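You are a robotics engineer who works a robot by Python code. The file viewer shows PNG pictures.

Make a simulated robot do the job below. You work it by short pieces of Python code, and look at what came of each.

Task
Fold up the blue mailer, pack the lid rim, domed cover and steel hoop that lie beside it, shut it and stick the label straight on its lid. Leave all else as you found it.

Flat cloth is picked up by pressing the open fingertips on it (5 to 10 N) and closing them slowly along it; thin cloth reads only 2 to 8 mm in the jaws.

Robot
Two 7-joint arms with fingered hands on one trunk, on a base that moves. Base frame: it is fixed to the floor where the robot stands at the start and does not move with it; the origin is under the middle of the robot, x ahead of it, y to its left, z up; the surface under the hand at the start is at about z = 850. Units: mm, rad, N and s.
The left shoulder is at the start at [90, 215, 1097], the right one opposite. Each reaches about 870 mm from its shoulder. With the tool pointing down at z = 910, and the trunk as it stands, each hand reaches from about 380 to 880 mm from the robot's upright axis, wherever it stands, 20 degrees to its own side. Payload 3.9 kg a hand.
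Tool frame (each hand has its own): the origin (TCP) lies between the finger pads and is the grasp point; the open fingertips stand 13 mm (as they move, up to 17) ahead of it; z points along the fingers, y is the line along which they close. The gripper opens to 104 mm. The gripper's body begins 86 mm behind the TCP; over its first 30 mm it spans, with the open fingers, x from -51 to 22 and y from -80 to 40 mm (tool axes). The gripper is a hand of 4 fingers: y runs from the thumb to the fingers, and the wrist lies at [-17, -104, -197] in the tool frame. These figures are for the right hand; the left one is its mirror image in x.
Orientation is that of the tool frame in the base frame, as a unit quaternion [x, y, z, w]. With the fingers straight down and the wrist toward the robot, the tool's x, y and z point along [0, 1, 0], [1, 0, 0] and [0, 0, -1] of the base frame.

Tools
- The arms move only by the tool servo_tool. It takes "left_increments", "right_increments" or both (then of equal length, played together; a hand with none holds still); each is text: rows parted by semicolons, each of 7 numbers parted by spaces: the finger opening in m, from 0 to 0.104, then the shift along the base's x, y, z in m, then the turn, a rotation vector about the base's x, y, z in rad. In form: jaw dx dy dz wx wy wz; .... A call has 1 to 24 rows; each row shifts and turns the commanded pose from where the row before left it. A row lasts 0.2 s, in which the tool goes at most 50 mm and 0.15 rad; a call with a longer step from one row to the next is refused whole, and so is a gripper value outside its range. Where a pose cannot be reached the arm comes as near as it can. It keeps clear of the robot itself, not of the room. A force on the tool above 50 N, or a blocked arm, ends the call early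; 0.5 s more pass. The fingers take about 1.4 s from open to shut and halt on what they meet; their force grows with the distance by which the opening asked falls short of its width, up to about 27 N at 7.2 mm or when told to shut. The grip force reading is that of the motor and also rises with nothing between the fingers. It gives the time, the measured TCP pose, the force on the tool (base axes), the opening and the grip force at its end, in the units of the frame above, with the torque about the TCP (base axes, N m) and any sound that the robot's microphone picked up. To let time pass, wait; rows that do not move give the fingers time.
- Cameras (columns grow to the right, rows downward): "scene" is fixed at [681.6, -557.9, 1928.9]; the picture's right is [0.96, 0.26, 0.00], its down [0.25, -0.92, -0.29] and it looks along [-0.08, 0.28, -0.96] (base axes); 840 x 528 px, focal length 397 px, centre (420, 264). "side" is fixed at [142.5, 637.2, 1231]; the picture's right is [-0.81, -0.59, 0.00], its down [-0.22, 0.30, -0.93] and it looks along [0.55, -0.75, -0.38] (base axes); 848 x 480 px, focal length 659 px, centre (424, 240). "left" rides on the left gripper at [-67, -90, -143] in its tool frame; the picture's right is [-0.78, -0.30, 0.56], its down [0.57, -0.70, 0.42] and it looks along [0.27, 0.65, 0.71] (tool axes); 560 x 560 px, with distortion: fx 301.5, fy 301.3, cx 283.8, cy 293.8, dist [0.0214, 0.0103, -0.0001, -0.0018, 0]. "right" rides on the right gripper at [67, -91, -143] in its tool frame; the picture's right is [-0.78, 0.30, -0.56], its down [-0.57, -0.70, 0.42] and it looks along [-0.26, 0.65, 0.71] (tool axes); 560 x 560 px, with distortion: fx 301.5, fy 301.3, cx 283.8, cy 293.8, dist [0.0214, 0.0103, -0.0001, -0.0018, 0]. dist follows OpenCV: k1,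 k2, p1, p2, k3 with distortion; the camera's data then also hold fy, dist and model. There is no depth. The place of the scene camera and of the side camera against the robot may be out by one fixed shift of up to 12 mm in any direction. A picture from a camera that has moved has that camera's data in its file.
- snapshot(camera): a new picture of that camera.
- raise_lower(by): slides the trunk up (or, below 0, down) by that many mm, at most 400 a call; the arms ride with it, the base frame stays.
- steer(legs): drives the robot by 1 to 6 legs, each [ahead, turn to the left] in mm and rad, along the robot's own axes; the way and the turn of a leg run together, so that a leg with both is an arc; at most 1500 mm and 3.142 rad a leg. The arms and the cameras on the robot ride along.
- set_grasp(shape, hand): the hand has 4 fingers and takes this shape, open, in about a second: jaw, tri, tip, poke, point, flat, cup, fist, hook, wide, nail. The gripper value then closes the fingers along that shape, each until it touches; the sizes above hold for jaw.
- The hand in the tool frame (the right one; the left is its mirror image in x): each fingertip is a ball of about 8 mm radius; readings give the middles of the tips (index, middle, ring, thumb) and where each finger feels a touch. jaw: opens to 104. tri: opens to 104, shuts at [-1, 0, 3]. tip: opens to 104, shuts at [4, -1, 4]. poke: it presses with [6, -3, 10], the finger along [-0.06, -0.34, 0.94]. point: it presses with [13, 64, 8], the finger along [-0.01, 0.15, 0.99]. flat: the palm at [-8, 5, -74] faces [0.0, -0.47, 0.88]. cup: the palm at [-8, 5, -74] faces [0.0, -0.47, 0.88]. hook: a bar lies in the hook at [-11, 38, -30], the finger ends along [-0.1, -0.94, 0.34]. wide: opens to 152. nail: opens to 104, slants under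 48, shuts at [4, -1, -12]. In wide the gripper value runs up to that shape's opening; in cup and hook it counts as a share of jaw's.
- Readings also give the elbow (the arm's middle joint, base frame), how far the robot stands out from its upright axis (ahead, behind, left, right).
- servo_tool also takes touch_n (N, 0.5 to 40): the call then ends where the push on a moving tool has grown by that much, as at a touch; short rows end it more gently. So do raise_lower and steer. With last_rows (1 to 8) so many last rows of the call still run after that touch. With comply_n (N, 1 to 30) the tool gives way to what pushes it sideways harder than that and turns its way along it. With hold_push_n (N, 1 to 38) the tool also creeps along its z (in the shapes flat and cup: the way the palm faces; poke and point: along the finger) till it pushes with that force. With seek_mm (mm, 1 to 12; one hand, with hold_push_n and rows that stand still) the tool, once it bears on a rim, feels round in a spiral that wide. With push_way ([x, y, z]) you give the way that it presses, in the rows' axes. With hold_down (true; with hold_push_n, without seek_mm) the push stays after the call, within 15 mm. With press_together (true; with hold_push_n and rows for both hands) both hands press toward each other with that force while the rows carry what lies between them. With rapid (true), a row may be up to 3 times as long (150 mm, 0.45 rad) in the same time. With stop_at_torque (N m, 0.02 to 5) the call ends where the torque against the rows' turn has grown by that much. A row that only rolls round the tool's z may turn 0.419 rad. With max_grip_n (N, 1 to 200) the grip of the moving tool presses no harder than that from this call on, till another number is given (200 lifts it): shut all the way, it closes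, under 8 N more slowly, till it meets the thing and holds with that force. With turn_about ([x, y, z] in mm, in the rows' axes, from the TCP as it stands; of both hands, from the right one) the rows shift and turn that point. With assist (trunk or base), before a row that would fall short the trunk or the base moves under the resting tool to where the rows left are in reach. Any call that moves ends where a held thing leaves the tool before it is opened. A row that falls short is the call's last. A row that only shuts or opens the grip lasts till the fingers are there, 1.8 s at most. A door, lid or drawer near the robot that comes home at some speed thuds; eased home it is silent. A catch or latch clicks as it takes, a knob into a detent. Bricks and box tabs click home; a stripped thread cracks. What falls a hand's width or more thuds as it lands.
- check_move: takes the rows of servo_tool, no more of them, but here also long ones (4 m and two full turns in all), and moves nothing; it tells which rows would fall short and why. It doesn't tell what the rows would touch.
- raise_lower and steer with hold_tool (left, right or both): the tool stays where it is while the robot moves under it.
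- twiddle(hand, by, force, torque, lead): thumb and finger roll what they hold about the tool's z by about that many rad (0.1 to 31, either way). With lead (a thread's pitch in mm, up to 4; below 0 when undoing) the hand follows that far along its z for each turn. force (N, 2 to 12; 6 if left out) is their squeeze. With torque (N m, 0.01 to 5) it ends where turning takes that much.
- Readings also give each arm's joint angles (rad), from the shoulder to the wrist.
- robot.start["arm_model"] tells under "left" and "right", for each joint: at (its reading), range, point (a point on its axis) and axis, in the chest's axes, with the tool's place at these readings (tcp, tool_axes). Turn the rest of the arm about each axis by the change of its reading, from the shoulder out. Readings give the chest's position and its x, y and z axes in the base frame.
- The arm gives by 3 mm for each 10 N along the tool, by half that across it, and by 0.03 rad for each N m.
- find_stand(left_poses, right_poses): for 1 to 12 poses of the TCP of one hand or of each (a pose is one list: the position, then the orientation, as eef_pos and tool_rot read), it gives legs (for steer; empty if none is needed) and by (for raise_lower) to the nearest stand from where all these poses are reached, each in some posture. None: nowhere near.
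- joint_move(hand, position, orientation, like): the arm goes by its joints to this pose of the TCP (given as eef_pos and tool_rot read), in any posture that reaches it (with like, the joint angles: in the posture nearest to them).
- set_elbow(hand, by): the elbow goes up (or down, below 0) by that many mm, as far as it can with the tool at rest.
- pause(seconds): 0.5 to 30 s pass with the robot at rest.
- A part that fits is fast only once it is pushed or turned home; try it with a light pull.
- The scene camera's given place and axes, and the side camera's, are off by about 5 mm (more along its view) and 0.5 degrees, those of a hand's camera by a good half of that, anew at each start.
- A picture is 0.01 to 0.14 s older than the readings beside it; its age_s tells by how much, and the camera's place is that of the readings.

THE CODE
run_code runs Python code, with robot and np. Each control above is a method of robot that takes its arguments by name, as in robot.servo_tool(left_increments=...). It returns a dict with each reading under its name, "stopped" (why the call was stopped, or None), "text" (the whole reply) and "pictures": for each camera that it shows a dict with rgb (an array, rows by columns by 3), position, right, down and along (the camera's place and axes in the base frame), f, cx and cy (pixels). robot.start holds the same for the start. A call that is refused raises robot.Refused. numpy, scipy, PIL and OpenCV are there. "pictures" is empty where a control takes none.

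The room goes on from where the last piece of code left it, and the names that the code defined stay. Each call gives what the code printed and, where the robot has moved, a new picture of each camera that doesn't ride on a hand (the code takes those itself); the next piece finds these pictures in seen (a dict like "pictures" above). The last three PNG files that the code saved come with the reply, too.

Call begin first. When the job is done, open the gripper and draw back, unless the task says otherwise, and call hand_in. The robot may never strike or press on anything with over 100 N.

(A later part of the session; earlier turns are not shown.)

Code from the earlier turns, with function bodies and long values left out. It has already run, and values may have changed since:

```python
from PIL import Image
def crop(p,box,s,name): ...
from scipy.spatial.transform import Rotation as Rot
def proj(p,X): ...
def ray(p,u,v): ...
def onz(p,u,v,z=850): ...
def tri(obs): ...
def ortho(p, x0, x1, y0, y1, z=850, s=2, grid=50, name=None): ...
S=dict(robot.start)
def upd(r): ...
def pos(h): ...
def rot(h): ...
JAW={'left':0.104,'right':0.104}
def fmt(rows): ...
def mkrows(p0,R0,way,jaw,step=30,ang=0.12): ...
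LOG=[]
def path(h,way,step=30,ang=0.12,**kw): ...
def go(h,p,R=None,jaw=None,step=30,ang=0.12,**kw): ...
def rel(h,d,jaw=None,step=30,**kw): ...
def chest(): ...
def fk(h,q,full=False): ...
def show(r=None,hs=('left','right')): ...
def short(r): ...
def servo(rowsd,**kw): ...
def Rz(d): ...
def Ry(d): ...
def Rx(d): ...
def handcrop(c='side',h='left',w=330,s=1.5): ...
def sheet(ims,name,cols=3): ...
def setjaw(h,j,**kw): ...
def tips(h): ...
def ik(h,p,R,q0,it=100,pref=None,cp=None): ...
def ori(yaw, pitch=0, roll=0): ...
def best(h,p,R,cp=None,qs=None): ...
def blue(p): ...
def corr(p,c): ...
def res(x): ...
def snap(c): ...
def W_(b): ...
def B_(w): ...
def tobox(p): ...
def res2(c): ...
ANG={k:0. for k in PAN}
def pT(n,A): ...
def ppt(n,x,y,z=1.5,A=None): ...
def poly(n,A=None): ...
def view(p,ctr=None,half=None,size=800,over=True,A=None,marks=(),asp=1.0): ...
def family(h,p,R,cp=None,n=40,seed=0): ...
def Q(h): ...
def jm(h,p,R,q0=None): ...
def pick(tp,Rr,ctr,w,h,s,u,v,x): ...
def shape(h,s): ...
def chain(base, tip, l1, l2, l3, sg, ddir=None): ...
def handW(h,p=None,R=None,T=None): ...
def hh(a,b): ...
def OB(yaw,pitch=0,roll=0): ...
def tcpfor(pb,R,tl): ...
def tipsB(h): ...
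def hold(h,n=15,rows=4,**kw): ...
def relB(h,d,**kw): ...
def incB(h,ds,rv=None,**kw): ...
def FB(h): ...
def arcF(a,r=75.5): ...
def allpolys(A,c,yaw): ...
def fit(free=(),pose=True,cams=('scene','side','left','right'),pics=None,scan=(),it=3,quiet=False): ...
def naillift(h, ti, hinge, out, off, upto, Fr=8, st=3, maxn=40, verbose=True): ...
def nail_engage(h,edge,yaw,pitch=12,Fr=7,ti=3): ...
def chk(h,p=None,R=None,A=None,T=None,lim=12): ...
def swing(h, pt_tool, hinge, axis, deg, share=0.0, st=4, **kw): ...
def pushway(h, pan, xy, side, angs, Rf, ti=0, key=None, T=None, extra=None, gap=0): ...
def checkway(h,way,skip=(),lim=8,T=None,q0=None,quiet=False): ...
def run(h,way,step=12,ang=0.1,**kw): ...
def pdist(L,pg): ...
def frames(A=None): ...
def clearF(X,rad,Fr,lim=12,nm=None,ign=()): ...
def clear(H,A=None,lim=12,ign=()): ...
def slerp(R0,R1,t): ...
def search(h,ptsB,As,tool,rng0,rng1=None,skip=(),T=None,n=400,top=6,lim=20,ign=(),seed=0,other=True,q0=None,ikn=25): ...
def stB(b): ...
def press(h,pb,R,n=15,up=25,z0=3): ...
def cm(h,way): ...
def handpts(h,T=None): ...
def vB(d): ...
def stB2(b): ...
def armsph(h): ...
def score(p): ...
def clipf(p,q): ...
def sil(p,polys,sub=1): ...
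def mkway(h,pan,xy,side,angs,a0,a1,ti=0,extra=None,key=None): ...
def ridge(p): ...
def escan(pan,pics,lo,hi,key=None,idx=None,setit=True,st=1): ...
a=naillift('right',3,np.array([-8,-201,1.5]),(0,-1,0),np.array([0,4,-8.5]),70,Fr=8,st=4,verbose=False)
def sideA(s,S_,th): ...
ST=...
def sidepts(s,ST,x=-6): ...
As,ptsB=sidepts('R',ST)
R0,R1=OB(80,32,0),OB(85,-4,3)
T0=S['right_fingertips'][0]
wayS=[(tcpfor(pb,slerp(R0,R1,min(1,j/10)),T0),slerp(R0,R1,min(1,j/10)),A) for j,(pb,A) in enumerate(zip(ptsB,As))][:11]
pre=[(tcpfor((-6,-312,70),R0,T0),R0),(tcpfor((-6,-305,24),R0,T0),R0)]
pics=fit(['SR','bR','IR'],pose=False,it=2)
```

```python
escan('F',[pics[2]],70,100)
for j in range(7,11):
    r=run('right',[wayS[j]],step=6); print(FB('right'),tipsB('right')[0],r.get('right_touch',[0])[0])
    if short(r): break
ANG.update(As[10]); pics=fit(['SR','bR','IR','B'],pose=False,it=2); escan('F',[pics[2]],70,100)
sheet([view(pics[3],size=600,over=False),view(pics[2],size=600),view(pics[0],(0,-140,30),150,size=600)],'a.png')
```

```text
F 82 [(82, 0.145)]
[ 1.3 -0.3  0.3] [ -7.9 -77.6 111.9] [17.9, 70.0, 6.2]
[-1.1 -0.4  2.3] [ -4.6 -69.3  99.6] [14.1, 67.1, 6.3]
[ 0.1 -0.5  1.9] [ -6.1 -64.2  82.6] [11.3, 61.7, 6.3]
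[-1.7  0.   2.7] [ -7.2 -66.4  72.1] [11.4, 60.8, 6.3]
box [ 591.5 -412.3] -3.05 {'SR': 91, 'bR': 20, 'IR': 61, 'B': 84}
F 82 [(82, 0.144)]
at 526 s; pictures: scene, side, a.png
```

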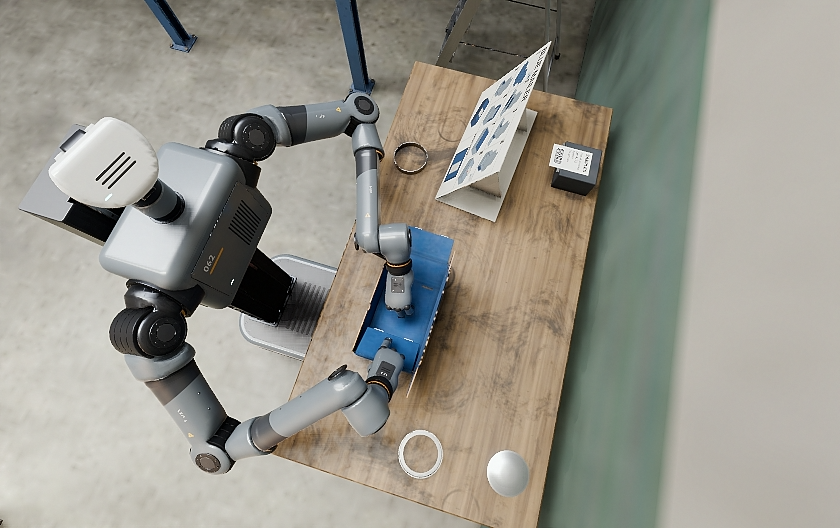

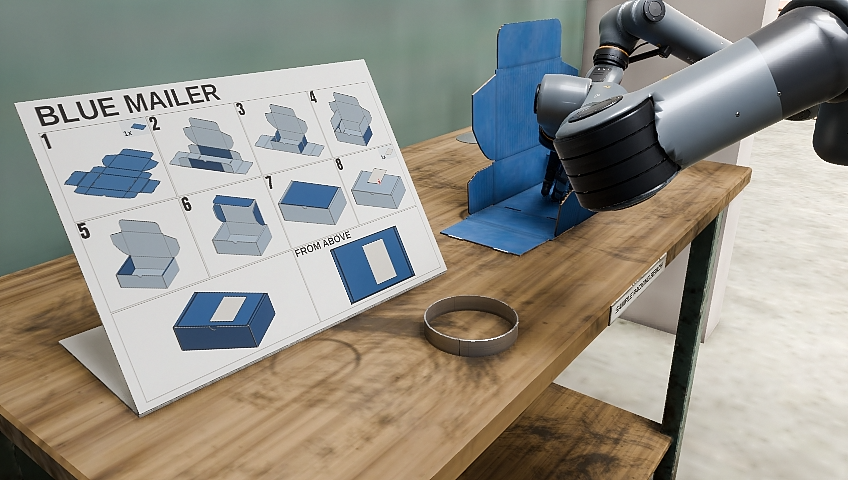

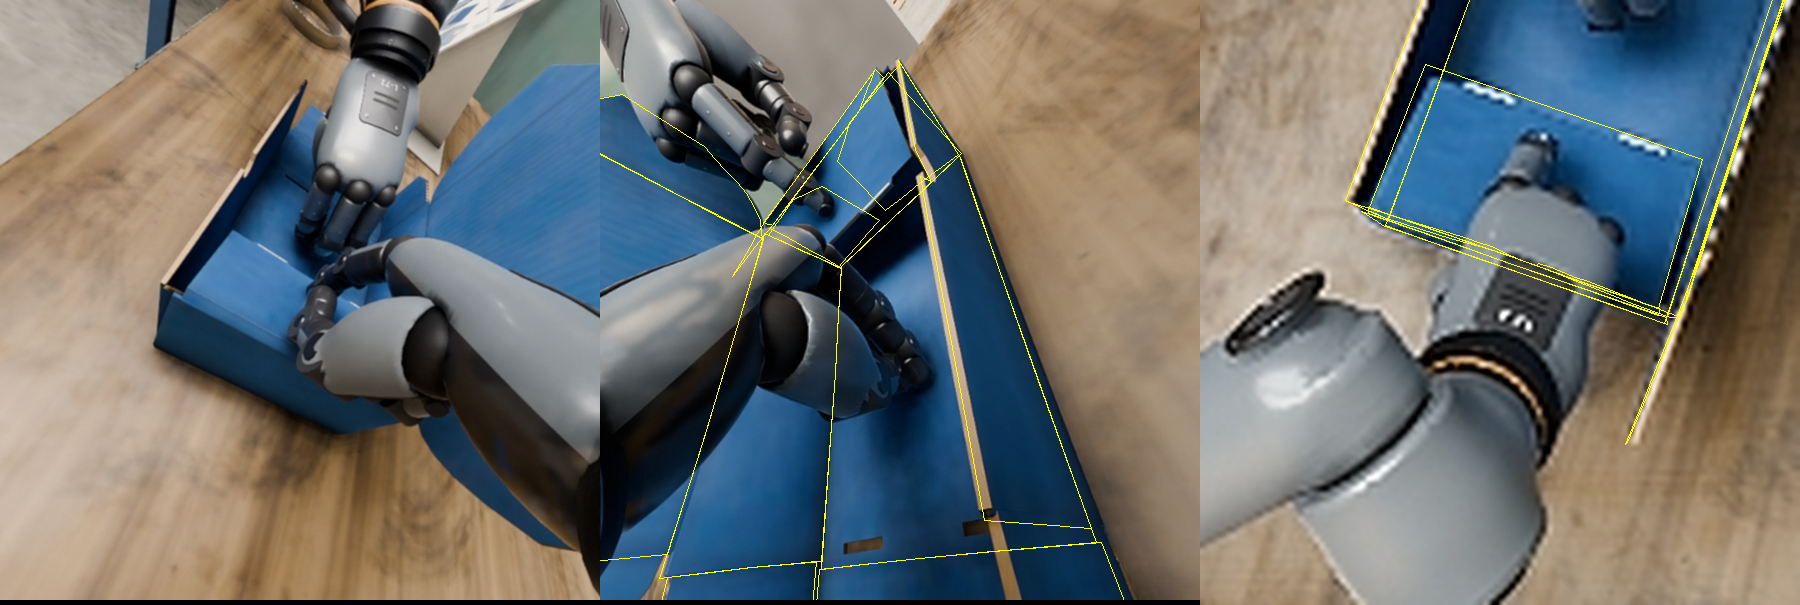

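```python
r=run('right',wayS[9:6:-1]+[(wayS[6][0]+vB([0,-10,30]),wayS[6][1]),(wayS[6][0]+vB([-10,-70,50]),wayS[6][1])],step=10)
shape('right','jaw')
ANG.update(sideA('R',62,75)); pics=fit(['SR','bR','IR'],pose=False,scan=['SR','IR'])
JT={}
for j in (0.104,0.08,0.06,0.04,0.02,0.005):
    setjaw('right',j); JT[j]=np.array(S['right_fingertips']); print(j,S['right_fingertips'])
setjaw('right',0.104)
sheet([view(pics[3],size=600),view(pics[2],size=600),view(pics[0],(0,-140,30),150,size=600)],'a.png')
```

```text
box [ 591.5 -412.3] -3.05 {'SR': 63, 'bR': 44, 'IR': 13}
0.104 [[11.8, 58.9, 1.9], [-10.1, 60.2, 4.1], [-35.1, 60.4, 0.6], [-0.4, -60.2, 0.5]]
0.08 [[11.3, 47.9, 3.6], [-10.6, 46.7, 3.9], [-34.4, 47.7, -0.2], [-0.4, -48.2, 2.8]]
0.06 [[10.6, 36.9, 3.8], [-11.0, 36.3, 4.2], [-33.1, 37.7, 0.1], [-0.4, -38.7, 3.3]]
0.04 [[9.6, 27.2, 4.0], [-11.1, 26.6, 3.5], [-31.3, 27.9, 1.1], [0.5, -29.2, 2.6]]
0.02 [[8.1, 10.7, 1.6], [-10.3, 14.8, 3.7], [-31.5, 18.1, 0.6], [0.5, -8.2, -0.8]]
0.005 [[8.6, 10.1, 4.0], [-10.9, 10.1, 4.4], [-29.6, 10.4, 0.8], [-0.5, -10.2, 2.7]]
at 540 s; pictures: scene, side, a.png
```

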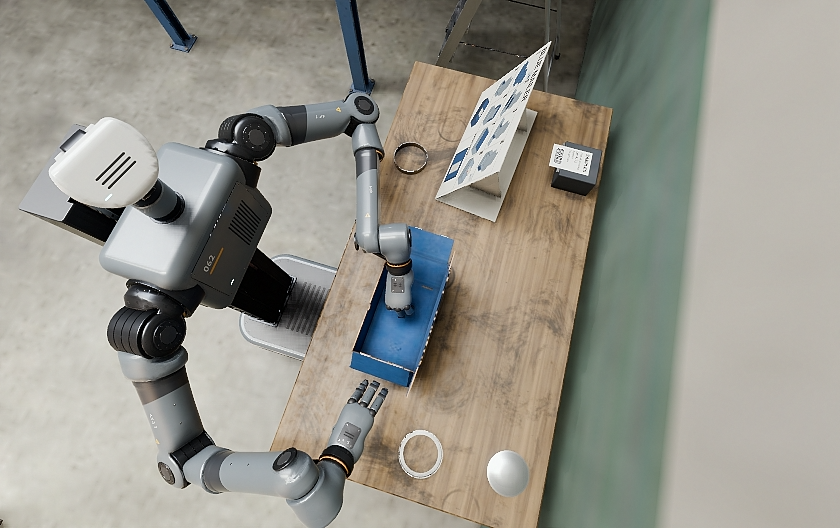

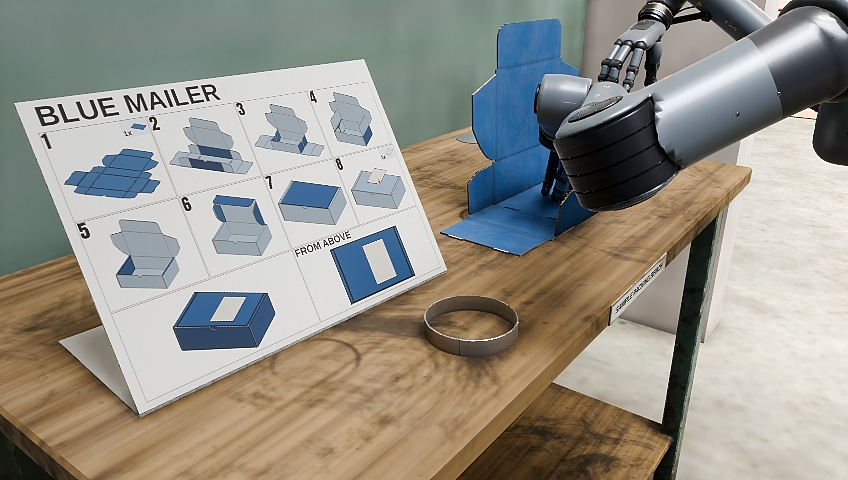

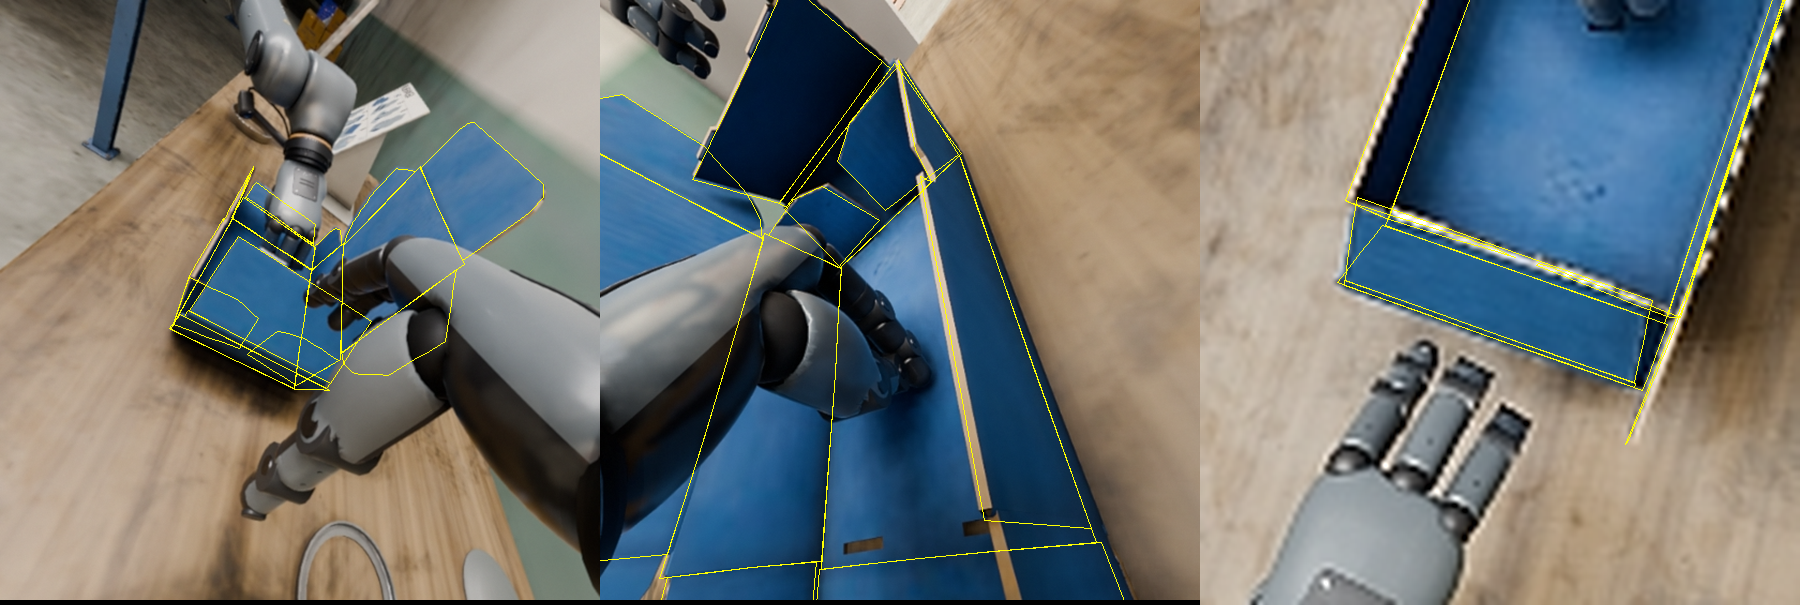

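```python
def jawtips(h,op):
    T=np.array([[8+0.038*op,op/2+8,3.5],[-11,op/2+8,4],[-29.5-0.055*op,op/2+8,0.5],[0,-op/2-8,2.5]])
    if h=='left': T[:,0]*=-1
    return T
KEY=[((-150,150),35,120,(63,57)),((-137,129),35,120,(63,57)),((-101,122),35,114,(78,63)),((-77,112),35,104,(88,70)),((-68,99),34,92,(91,80)),((-63.5,85),32,80,(91,92)),((-63.8,68.3),24,74,(91,110)),((-69.6,51.6),16,64,(91,130)),((-80.8,37.9),8,50.7,(91,150)),((-91.9,30.7),2.5,39,(90,165)),((-104,26.5),0,27,(90,179))]
def rollway(h,KEY,x=-10):
    s='R' if h=='right' else 'L'; sg=1 if h=='right' else -1; out=[]
    for (y,z),pi,span,(S_,th) in KEY:
        R=OB(90*sg,pi); op=span-16
        out.append((tcpfor((x,y*sg,z),R,[0,span/2,3.5]),R,sideA(s,S_,th),op))
    return out
wayR=rollway('right',KEY)
for w in wayR:
    T=jawtips('right',w[3]); H=handW('right',w[0],w[1],T); k=~np.isin(H[2],['t0','t1','t2','t3'])
    print(B_(w[0]+w[1].apply(T[3])).round(),hh(handW('left'),H),clear((H[0][k],H[1][k],H[2][k]),w[2],10))
checkway('right',wayR,lim=-50); cm('right',wayR)
```

```text
[ -10. -249.   82.] (153, 'f0', 't0') {}
[ -10. -236.   61.] (135, 'f0', 't0') {}
[ -10. -195.   57.] (99, 'f0', 't0') {}
[ -10. -163.   53.] (73, 'f0', 't0') {}
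[ -10. -145.   48.] (63, 'f0', 't0') {}
[ -10. -132.   43.] (59, 'f0', 'f0') {'SR': (8.0, 'th')}
[ -10. -132.   39.] (57, 'f0', 'f0') {'SR': (5.4, 'th')}
[ -10. -131.   35.] (60, 'f0', 'f0') {'eFR': (8.1, 'th'), 'SR': (3.0, 'th'), 'bR': (8.2, 'th')}
[ -10. -131.   32.] (64, 'f0', 'f0') {'eFR': (6.3, 'th'), 'SR': (1.2, 'th'), 'bR': (4.5, 'th')}
[ -10. -131.   30.] (71, 'f0', 'f0') {'eFR': (5.4, 'th'), 'SR': (-0.7, 'th'), 'bR': (0.7, 'th'), 'IR': (7.0, 'th')}
[ -10. -131.   28.] (78, 'f0', 'f0') {'eFR': (5.9, 'th'), 'eBR': (9.1, 'f1'), 'SR': (-0.1, 'th'), 'bR': (1.0, 'th'), 'IR': (5.5, 'f1')}
hands (46, 'f0', 't0', 6) panels {} ik margin 0.48 err 0.0
every row is in reach
right fingertips at the last pose, as now bent (base frame): [[566.0, -473.0, 876.0], [589.0, -469.0, 876.0], [613.0, -471.0, 880.0], [572.0, -588.0, 878.0]]
at 542 s; pictures: scene, side
```

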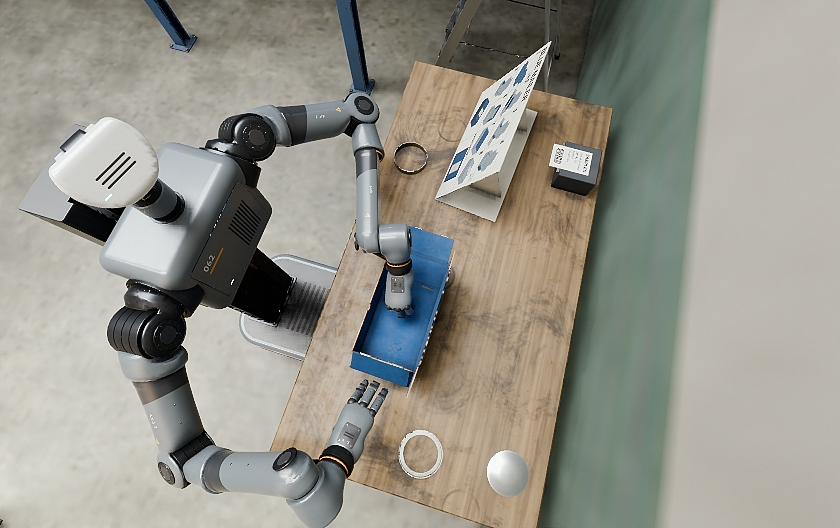

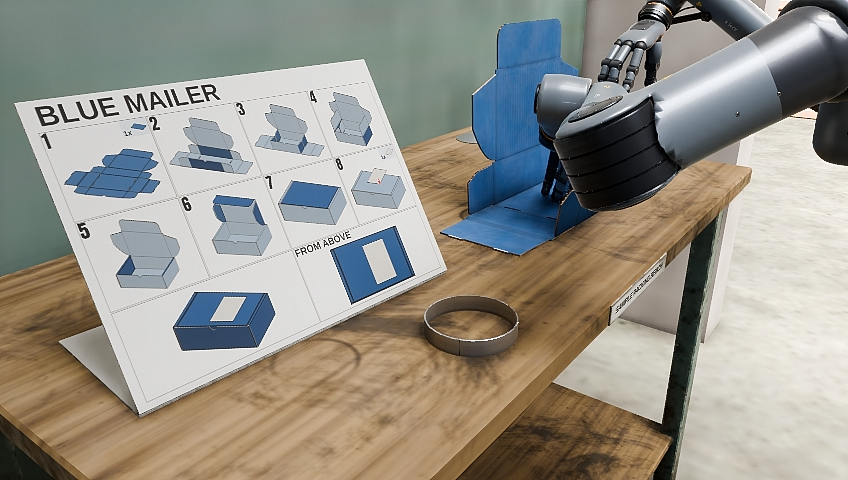

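```python
KEY[7]=((-69.6,51.6),18,64.5,(91,130)); KEY[8]=((-80.8,37.9),11,51,(91,150)); KEY[9]=((-91.9,30.7),8,39.5,(90,165)); KEY[10]=((-104,27.5),6,27,(90,179))
wayR=rollway('right',KEY)
def jawmove(h,p,R,op,step=6,**kw):
    rows=mkrows(pos(h),rot(h),[(p,R)],JAW[h],step,0.06); n=len(rows); j0=JAW[h]; j1=op/1000; cur=j0; out=[]
    for i,r_ in enumerate(rows):
        t=j0+(j1-j0)*(i+1)/n
        if i==n-1 or (abs(t-cur)>=0.0032 and abs(j1-t)>=0.0032): cur=t
        out.append([cur]+list(r_[1:]))
    return servo({h:out},**kw)
def tch(r,h): return ['-' if t is None else 'x' for t in r.get(h+'_touch',[None]*4)]
r=run('right',wayR[:1],step=20)
for w in wayR[1:9]:
    r=jawmove('right',w[0],w[1],w[3],max_grip_n=20); tb=tipsB('right'); print(FB('right'),tb[1],tb[3],S['right_grip_width'],S['right_finger_force'],tch(r,'right'))
    if short(r): show(r); break
ANG.update(wayR[8][2]); pics=[snap(c) for c in('scene','side','left','right')]; escan('F',[pics[2]],70,100)
sheet([view(pics[3],size=600,over=False),view(pics[2],(0,-100,40),110,size=600,over=False),view(pics[0],(0,-140,30),150,size=600,over=False)],'a.png')
```

```text
[ 0.3 -0.4  0.4] [   1.3 -135.6  128.8] [ -11.4 -236.1   63.3] 95.5 0.0 ['-', '-', '-', '-']
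[-0.4  0.7 -0.2] [   1.5 -102.9  122. ] [  -9.1 -196.3   58.3] 93.0 0.1 ['-', 'x', '-', '-']
[-0.1 -0.1  2. ] [  1.8 -78.2 108.7] [ -10.2 -146.9   58. ] 89.0 0.0 ['x', '-', '-', '-']
[ 0.2 -0.8  0.5] [  1.  -69.9  98.1] [ -10.7 -143.    49. ] 75.0 0.0 ['-', 'x', '-', '-']
[-0.8 -0.   1.3] [  1.  -64.4  85.9] [ -10.8 -134.8   42.6] 65.2 0.0 ['x', 'x', '-', '-']
[-0.4 -0.   2.9] [  0.1 -63.6  66.7] [ -10.5 -130.1   38.9] 56.6 0.1 ['x', 'x', 'x', 'x']
[-0.8 -0.7  1. ] [  1.7 -70.1  51. ] [  -9.8 -128.9   34.2] 45.7 4.0 ['x', 'x', 'x', 'x']
[-0.3 -3.4  3.1] [  1.5 -82.3  39.7] [  -9.8 -128.6   31.4] 36.0 11.2 ['x', '-', '-', 'x']
F 82 [(82, 0.141)]
at 556 s; pictures: scene, side, a.png
```

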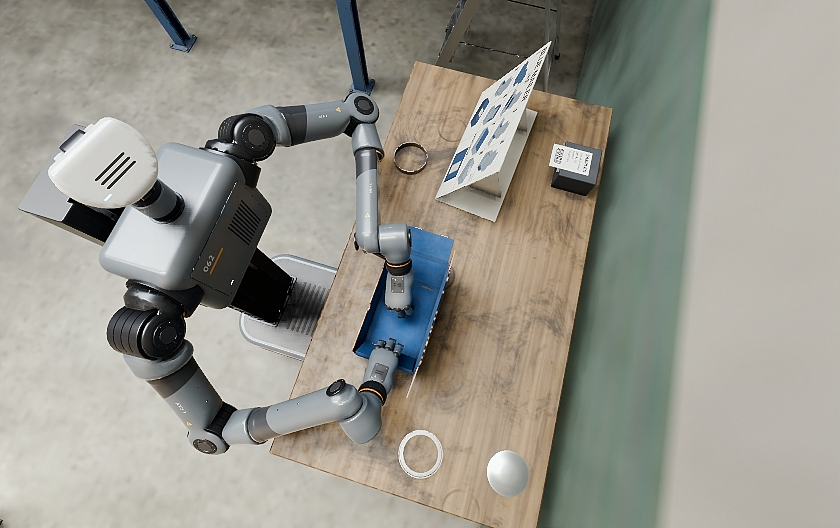

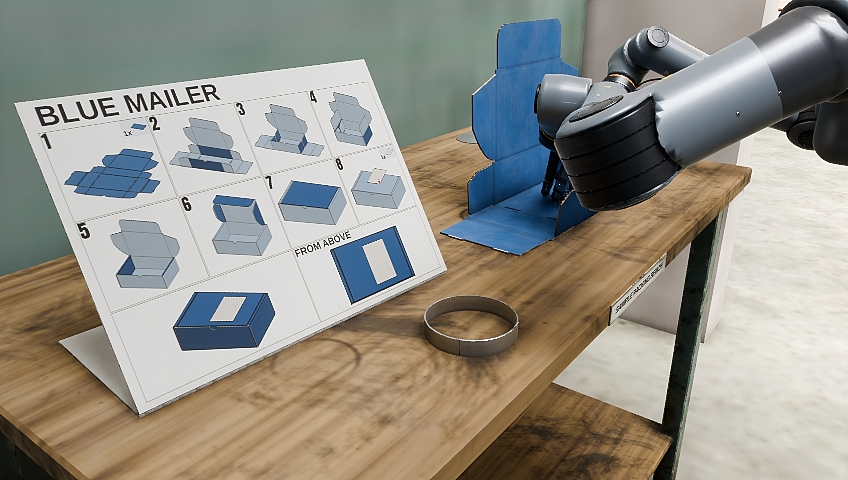

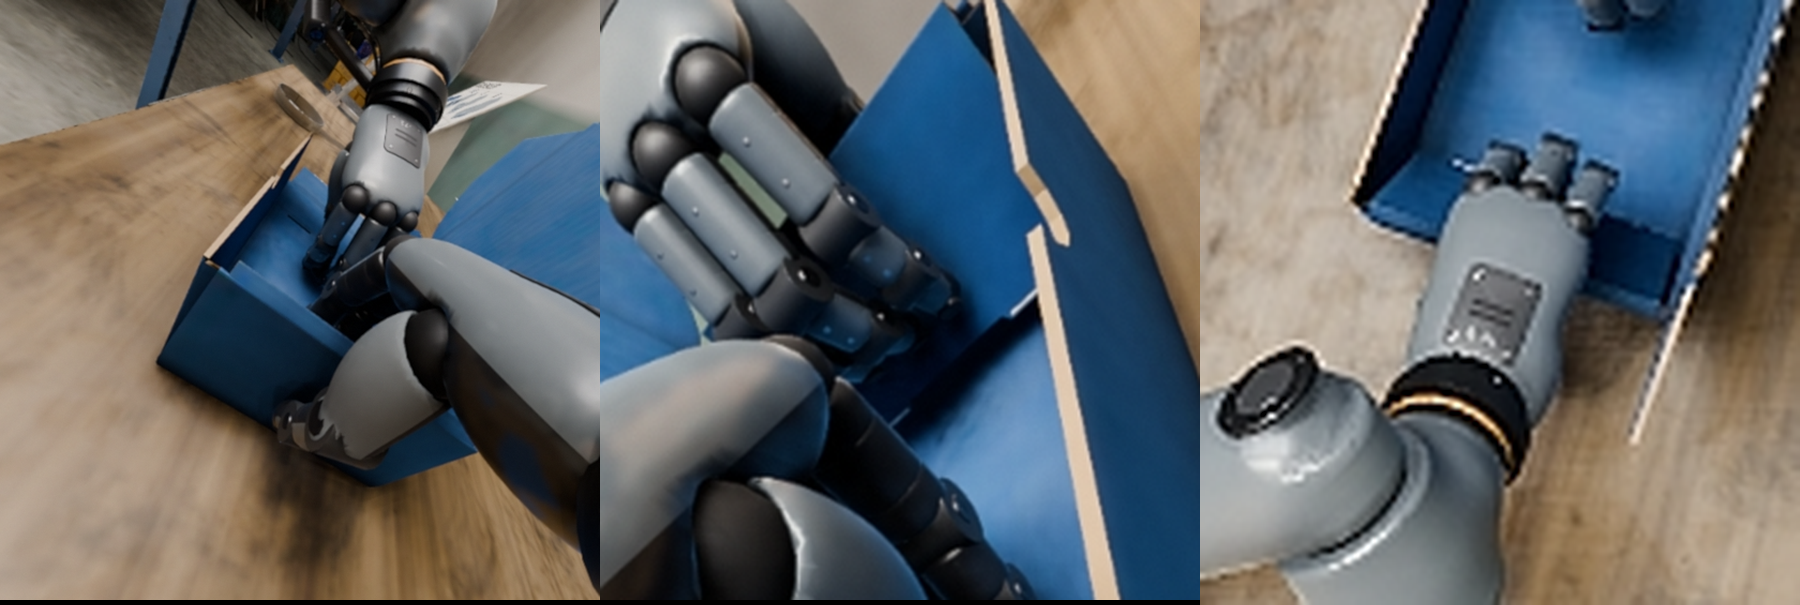

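```python
for w in wayR[9:]:
    r=jawmove('right',w[0]+vB([0,-1,0]),w[1],w[3],max_grip_n=22); tb=tipsB('right'); print(FB('right'),tb[1],tb[3],S['right_grip_width'],S['right_finger_force'],tch(r,'right')); show(r,())
r=setjaw('right',0.003); tb=tipsB('right'); print(FB('right'),tb,S['right_grip_width'],S['right_finger_force'],tch(r,'right')); show(r,())
pics=[snap(c) for c in('scene','side','left','right')]
sheet([view(pics[3],size=600,over=False),view(pics[2],(0,-100,40),110,size=600,over=False),view(pics[0],(0,-140,30),150,size=600,over=False)],'a.png')
```

```text
[-0.1 -8.9  1. ] [ -0.1 -98.6  30.5] [  -9.2 -126.9   27.4] 22.0 9.7 ['x', '-', '-', 'x']
  > left_still pressing with: 24
  > right_touch: [[7.9, 8.4, 1.7], -, -, [-0.6, -6.8, 1.3]]
[ 0.6 -6.8 -0.3] [   0.6 -104.2   28.7] [ -10.1 -127.8   27.7] 17.9 21.4 ['x', 'x', '-', 'x']
  > left_still pressing with: 24
  > right_touch: [[8.3, 6.8, 2.0], [-11.7, 7.7, 0.6], -, [-1.5, -3.1, 0.6]]
[ 0.1 -7.5  1.3] [[ -18.6 -107.2   27.7]
 [   0.9 -106.1   28.2]
 [  20.3 -106.    29.6]
 [  -9.1 -127.7   27.1]] 14.3 22.1 ['x', 'x', 'x', 'x']
  > left_mean force: [0.74, 1.77, 23.08]
  > left_still pressing with: 24
  > right_mean force: [-0.67, -7.59, -0.01]
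  > right_touch: [[8.0, 6.6, 2.3], [-11.3, 6.0, 1.4], [-31.2, 7.1, -1.3], [-1.6, -3.2, 1.6]]
at 559 s; pictures: scene, side, a.png
```

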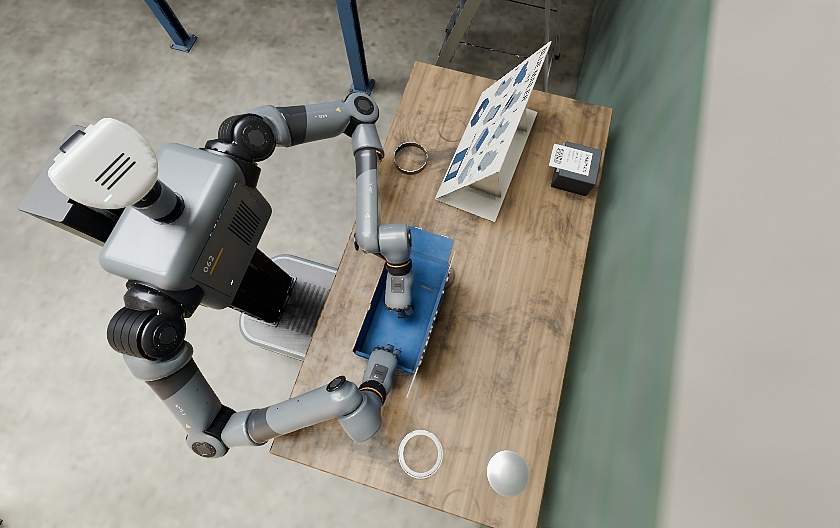

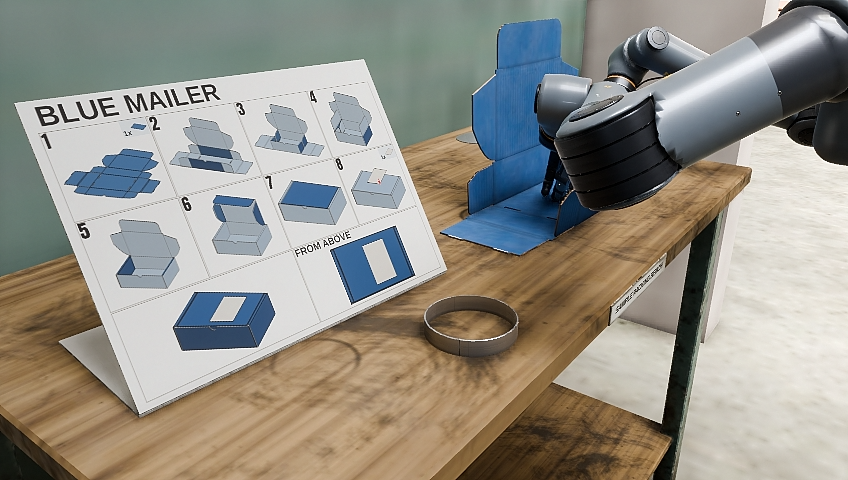

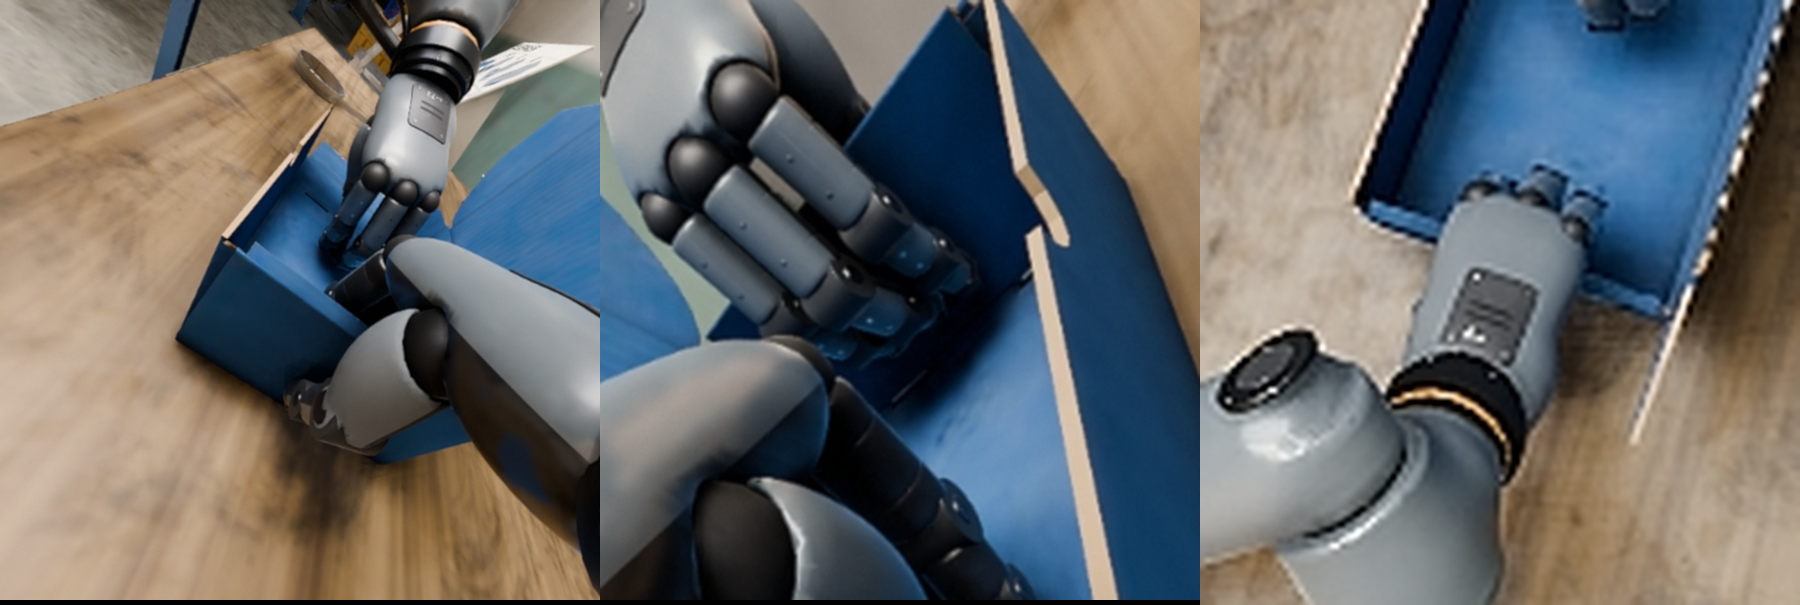

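```python
print([l for t in LOG[-6:] for l in t.split('\n') if 'click' in l or 'sound' in l or 'heard' in l])
for i in range(3):
    r=incB('right',[[0,-1.5,0]]); print(FB('right'),S['right_grip_width'],S['right_finger_force']); show(r,())
r=setjaw('right',0.0,max_grip_n=200); print(FB('right'),S['right_grip_width'],S['right_finger_force']); show(r,())
p=snap('left'); im=view(p,(0,-114,5),60,size=800,over=False)
a=np.array(im).astype(float); Image.fromarray((255*(a/255)**0.5).astype(np.uint8)).save('a.png')
```

```text
[]
[ 0.5 -5.1  1.2] 14.3 21.5
  > left_still pressing with: 24
  > right_touch: [[7.6, 5.8, 1.9], [-10.8, 6.0, 1.4], [-31.1, 6.6, -1.3], [-0.9, -3.5, 0.3]]
[-0.4 -2.8  1.7] 13.3 21.6
  > left_still pressing with: 24
  > right_touch: [[7.5, 6.0, 1.4], [-11.1, 6.8, 0.6], [-30.9, 7.3, -0.6], [-0.5, -2.4, 1.0]]
[-2.  -0.5  0.7] 12.5 21.6
  > left_still pressing with: 24
  > right_touch: [[8.0, 6.5, 1.7], [-11.6, 6.7, 2.2], [-30.9, 6.9, -0.7], [-1.1, -2.6, 2.4]]
[-0.7  0.8  1.7] 9.6 26.8
  > left_mean force: [0.75, -0.29, 22.71]
  > left_still pressing with: 24
  > right_mean force: [-1.26, 0.45, 0.35]
  > right_touch: [[8.0, 7.2, 3.1], [-10.3, 7.0, 1.8], [-31.1, 6.5, -0.4], [-1.1, -2.0, 2.0]]
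at 561 s; pictures: scene, side, a.png
```

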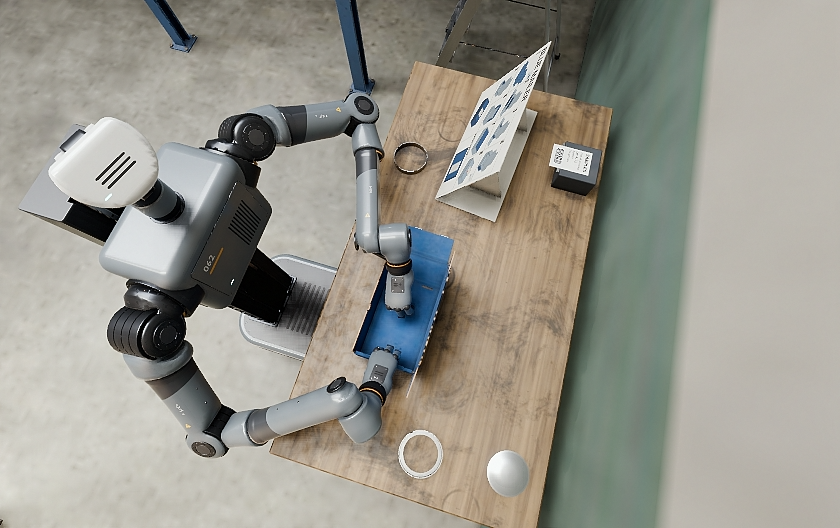

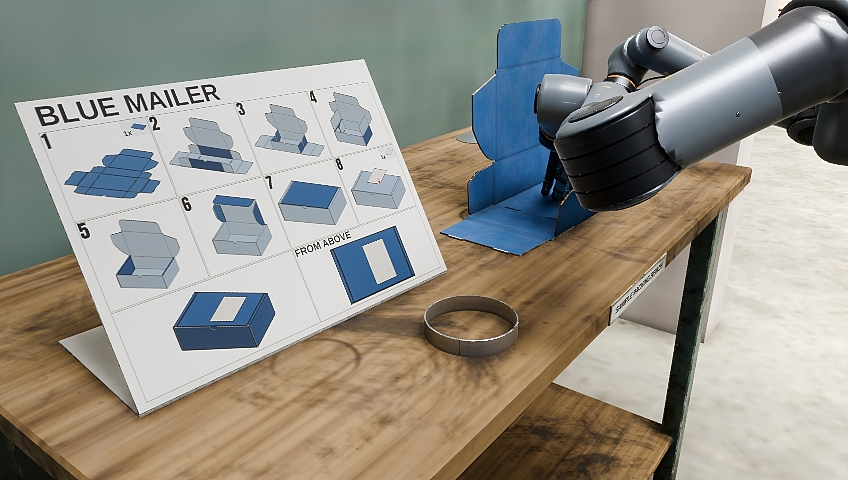

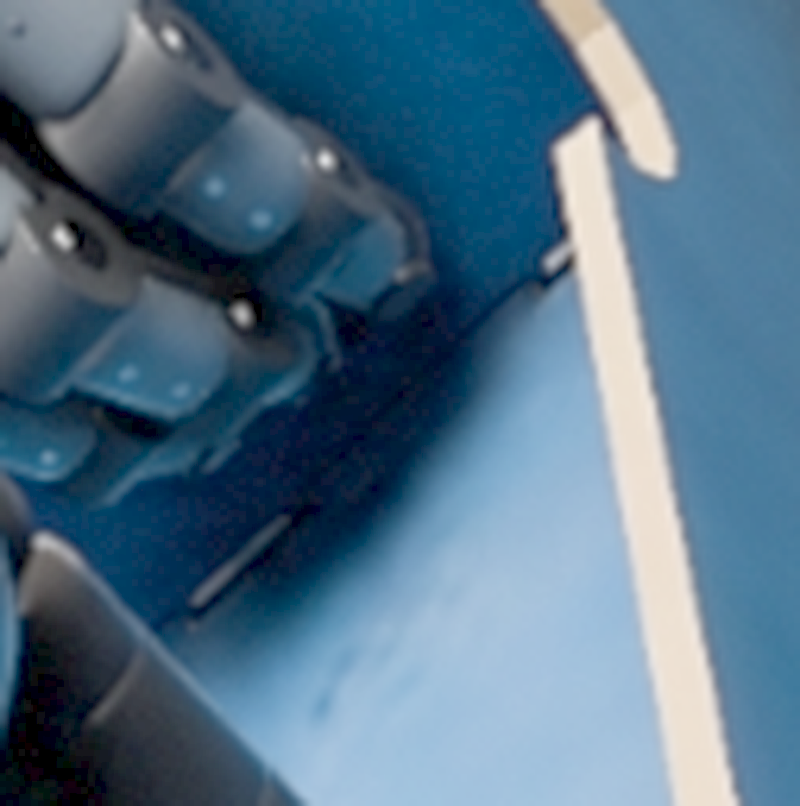

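```python
def gam(im,g=0.55): return Image.fromarray((255*(np.array(im).astype(float)/255)**g).astype(np.uint8))
r=setjaw('right',0.018); print(FB('right'),S['right_grip_width'],tch(r,'right')); show(r,())
r=setjaw('right',0.035); print(FB('right'),S['right_grip_width'],tch(r,'right')); show(r,())
p=snap('left')
sheet([gam(view(p,(0,-114,25),80,size=700,over=False)),gam(view('right',size=700,over=False),0.8)],'a.png')
```

```text
[0.6 1.2 0.8] 19.9 ['x', 'x', 'x', '-']
  > left_mean force: [1.02, -0.06, 22.68]
  > left_still pressing with: 24
  > right_mean force: [-0.69, 1.41, 0.65]
  > right_touch: [[8.5, 10.3, 2.6], [-10.8, 9.9, 3.0], [-31.2, 10.6, 0.6], -]
[0.2 1.1 0.1] 36.4 ['x', 'x', '-', '-']
  > left_mean force: [1.14, -0.24, 23.16]
  > left_still pressing with: 24
  > right_mean force: [0.39, 1.12, 0.42]
  > right_touch: [[8.7, 18.6, 4.6], [-11.2, 19.1, 4.8], -, -]
at 564 s; pictures: scene, side, a.png
```

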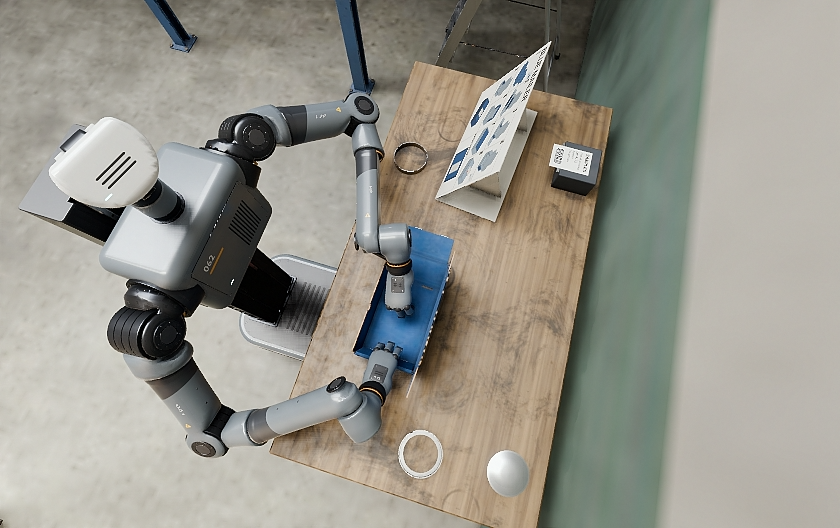

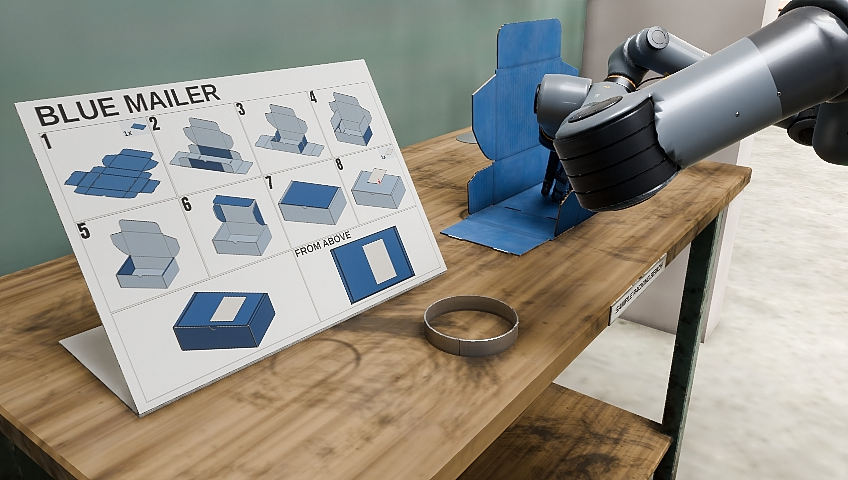

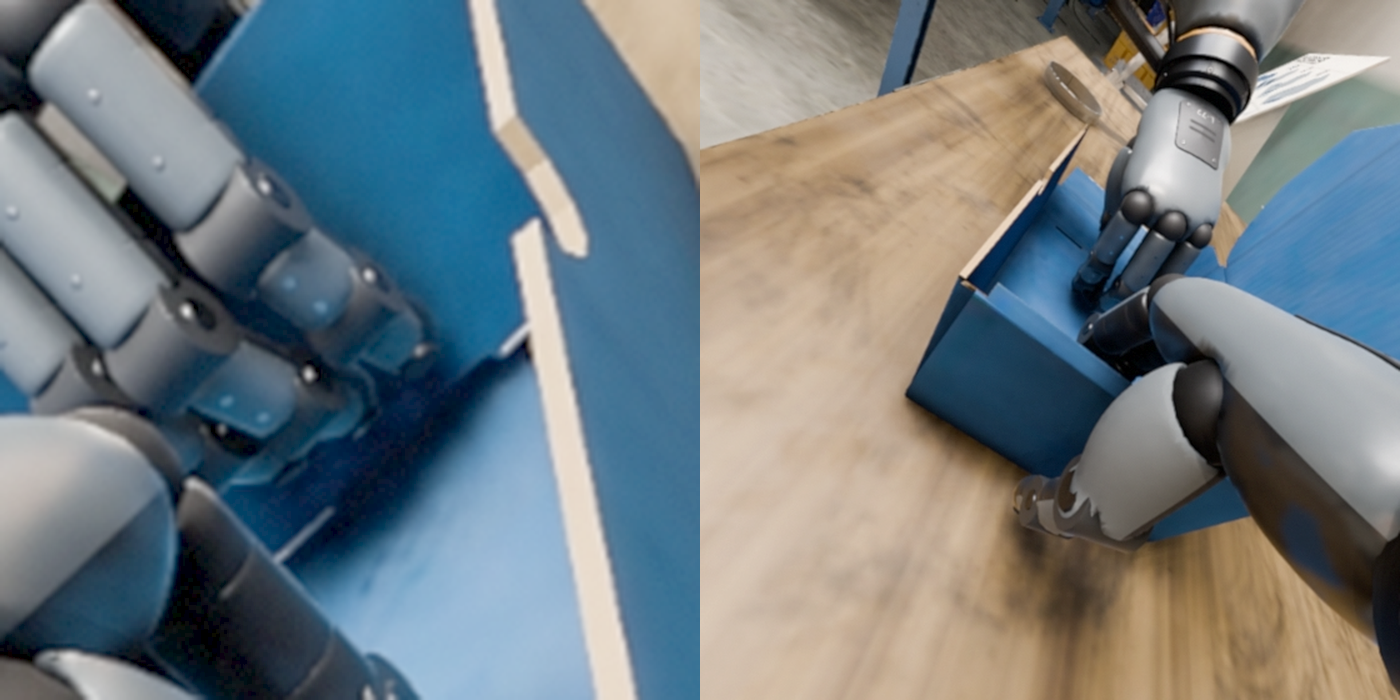

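```python
r=setjaw('right',0.0,max_grip_n=22); print(FB('right'),S['right_grip_width'],tch(r,'right')); show(r,())
th=np.array(S['right_fingertips'][3])
for i in range(5):
    c=pos('right')+rot('right').apply(th); R=Rot.from_rotvec(vB([-np.radians(1.5),0,0]))*rot('right')
    r=go('right',c-R.apply(th)+[0,0,-1.2],R,step=0.7); tb=tipsB('right'); print(FB('right'),tb[1],tb[3],S['right_grip_width'],[l for l in r['text'].split('\n') if 'touch' not in l and ('click' in l or 'sound' in l or 'hear' in l)])
p=snap('left')
sheet([gam(view(p,(0,-114,15),70,size=700,over=False)),gam(view('right',(-70,-120,60),50,size=700,over=False),0.8)],'a.png')
```

```text
[-0.  -1.5 -0.5] 21.7 ['x', 'x', '-', 'x']
  > left_mean force: [0.82, -0.18, 22.84]
  > left_still pressing with: 24
  > right_mean force: [0.06, 0.84, 0.05]
  > right_touch: [[9.3, 16.6, 4.8], [-10.7, 17.3, 5.0], -, [0.1, -2.7, 2.4]]
[-1.2 -8.8 -0.5] [   2.2 -105.9   24.1] [  -9.1 -127.6   24.9] 16.1 []
[-1.6 -7.6  2.6] [   2.5 -105.8   23.7] [  -8.9 -127.4   24.9] 15.3 []
[-1.9 -9.6  5.1] [   2.5 -105.6   23.3] [  -9.  -127.2   24.9] 15.2 []
[ -2.8 -10.2   7.5] [   1.8 -106.1   22.6] [  -8.8 -127.1   25.1] 15.0 []
[ 0.3 -8.2  9.9] [   1.7 -106.2   22.1] [  -9.  -127.1   25.1] 15.0 []
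at 570 s; pictures: scene, side, a.png
```

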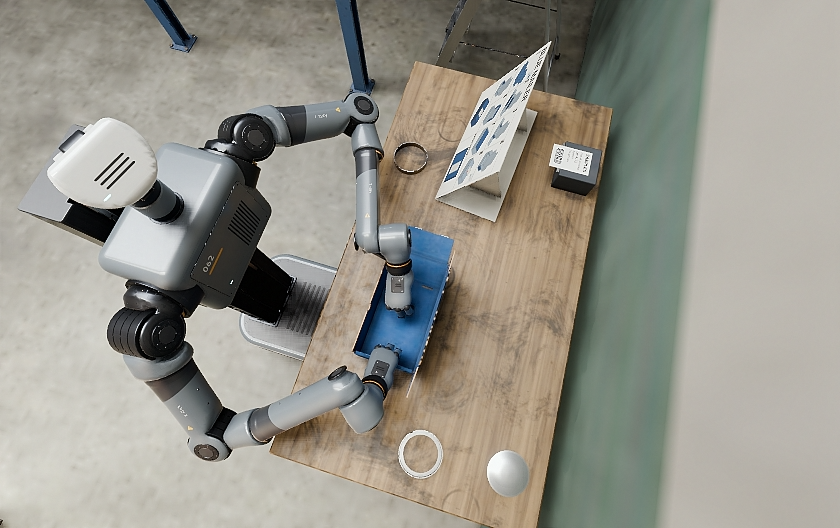

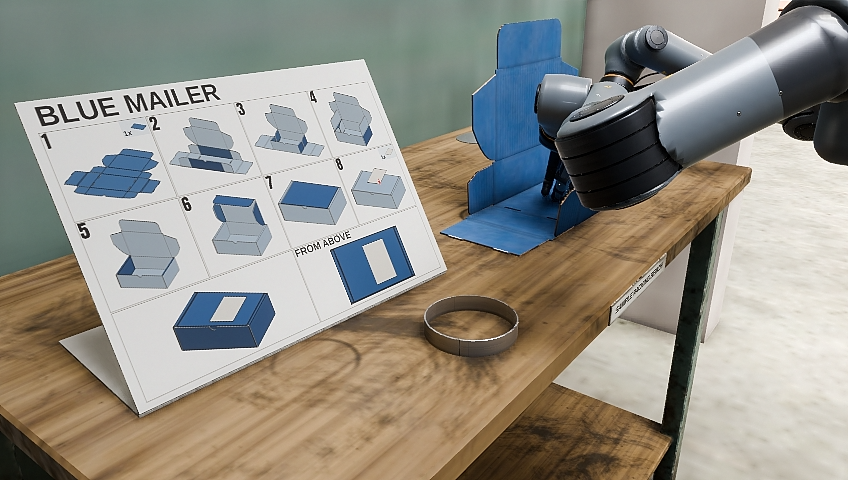

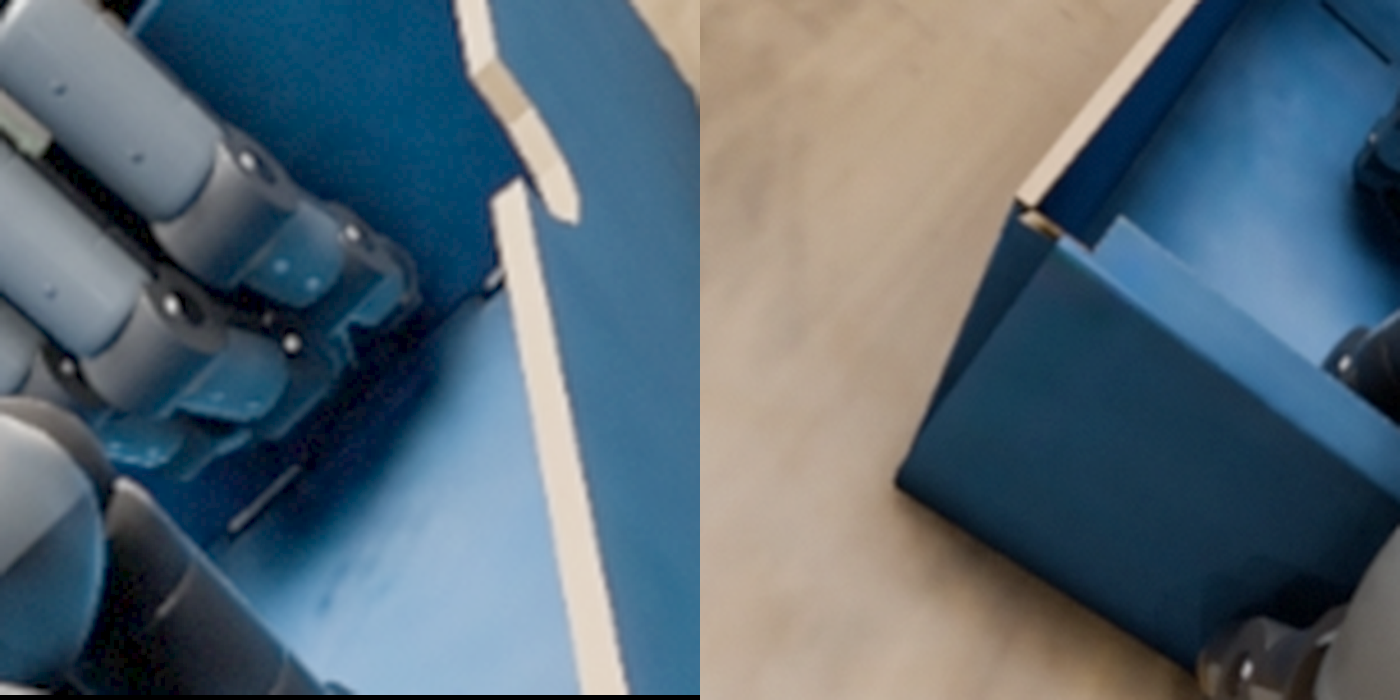

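```python
old=fit.pics[2]; new=snap('left'); print(old['position'],new['position'])
ims=[]
for p in(old,new):
    for c in((41,-114.5,3),(-32,-114.5,3)):
        mk=[W_((x,y,3)) for x in((25,57) if c[0]>0 else (-25,)) for y in(-112,-117)]
        ims.append(gam(view(p,c,22,size=600,over=False,marks=mk),0.45))
sheet(ims,'a.png',2)
```

```text
[ 474.53170916 -283.17596368  981.42834428] [ 476.6318226  -283.27044756  981.13164438]
at 570 s; pictures: a.png
```

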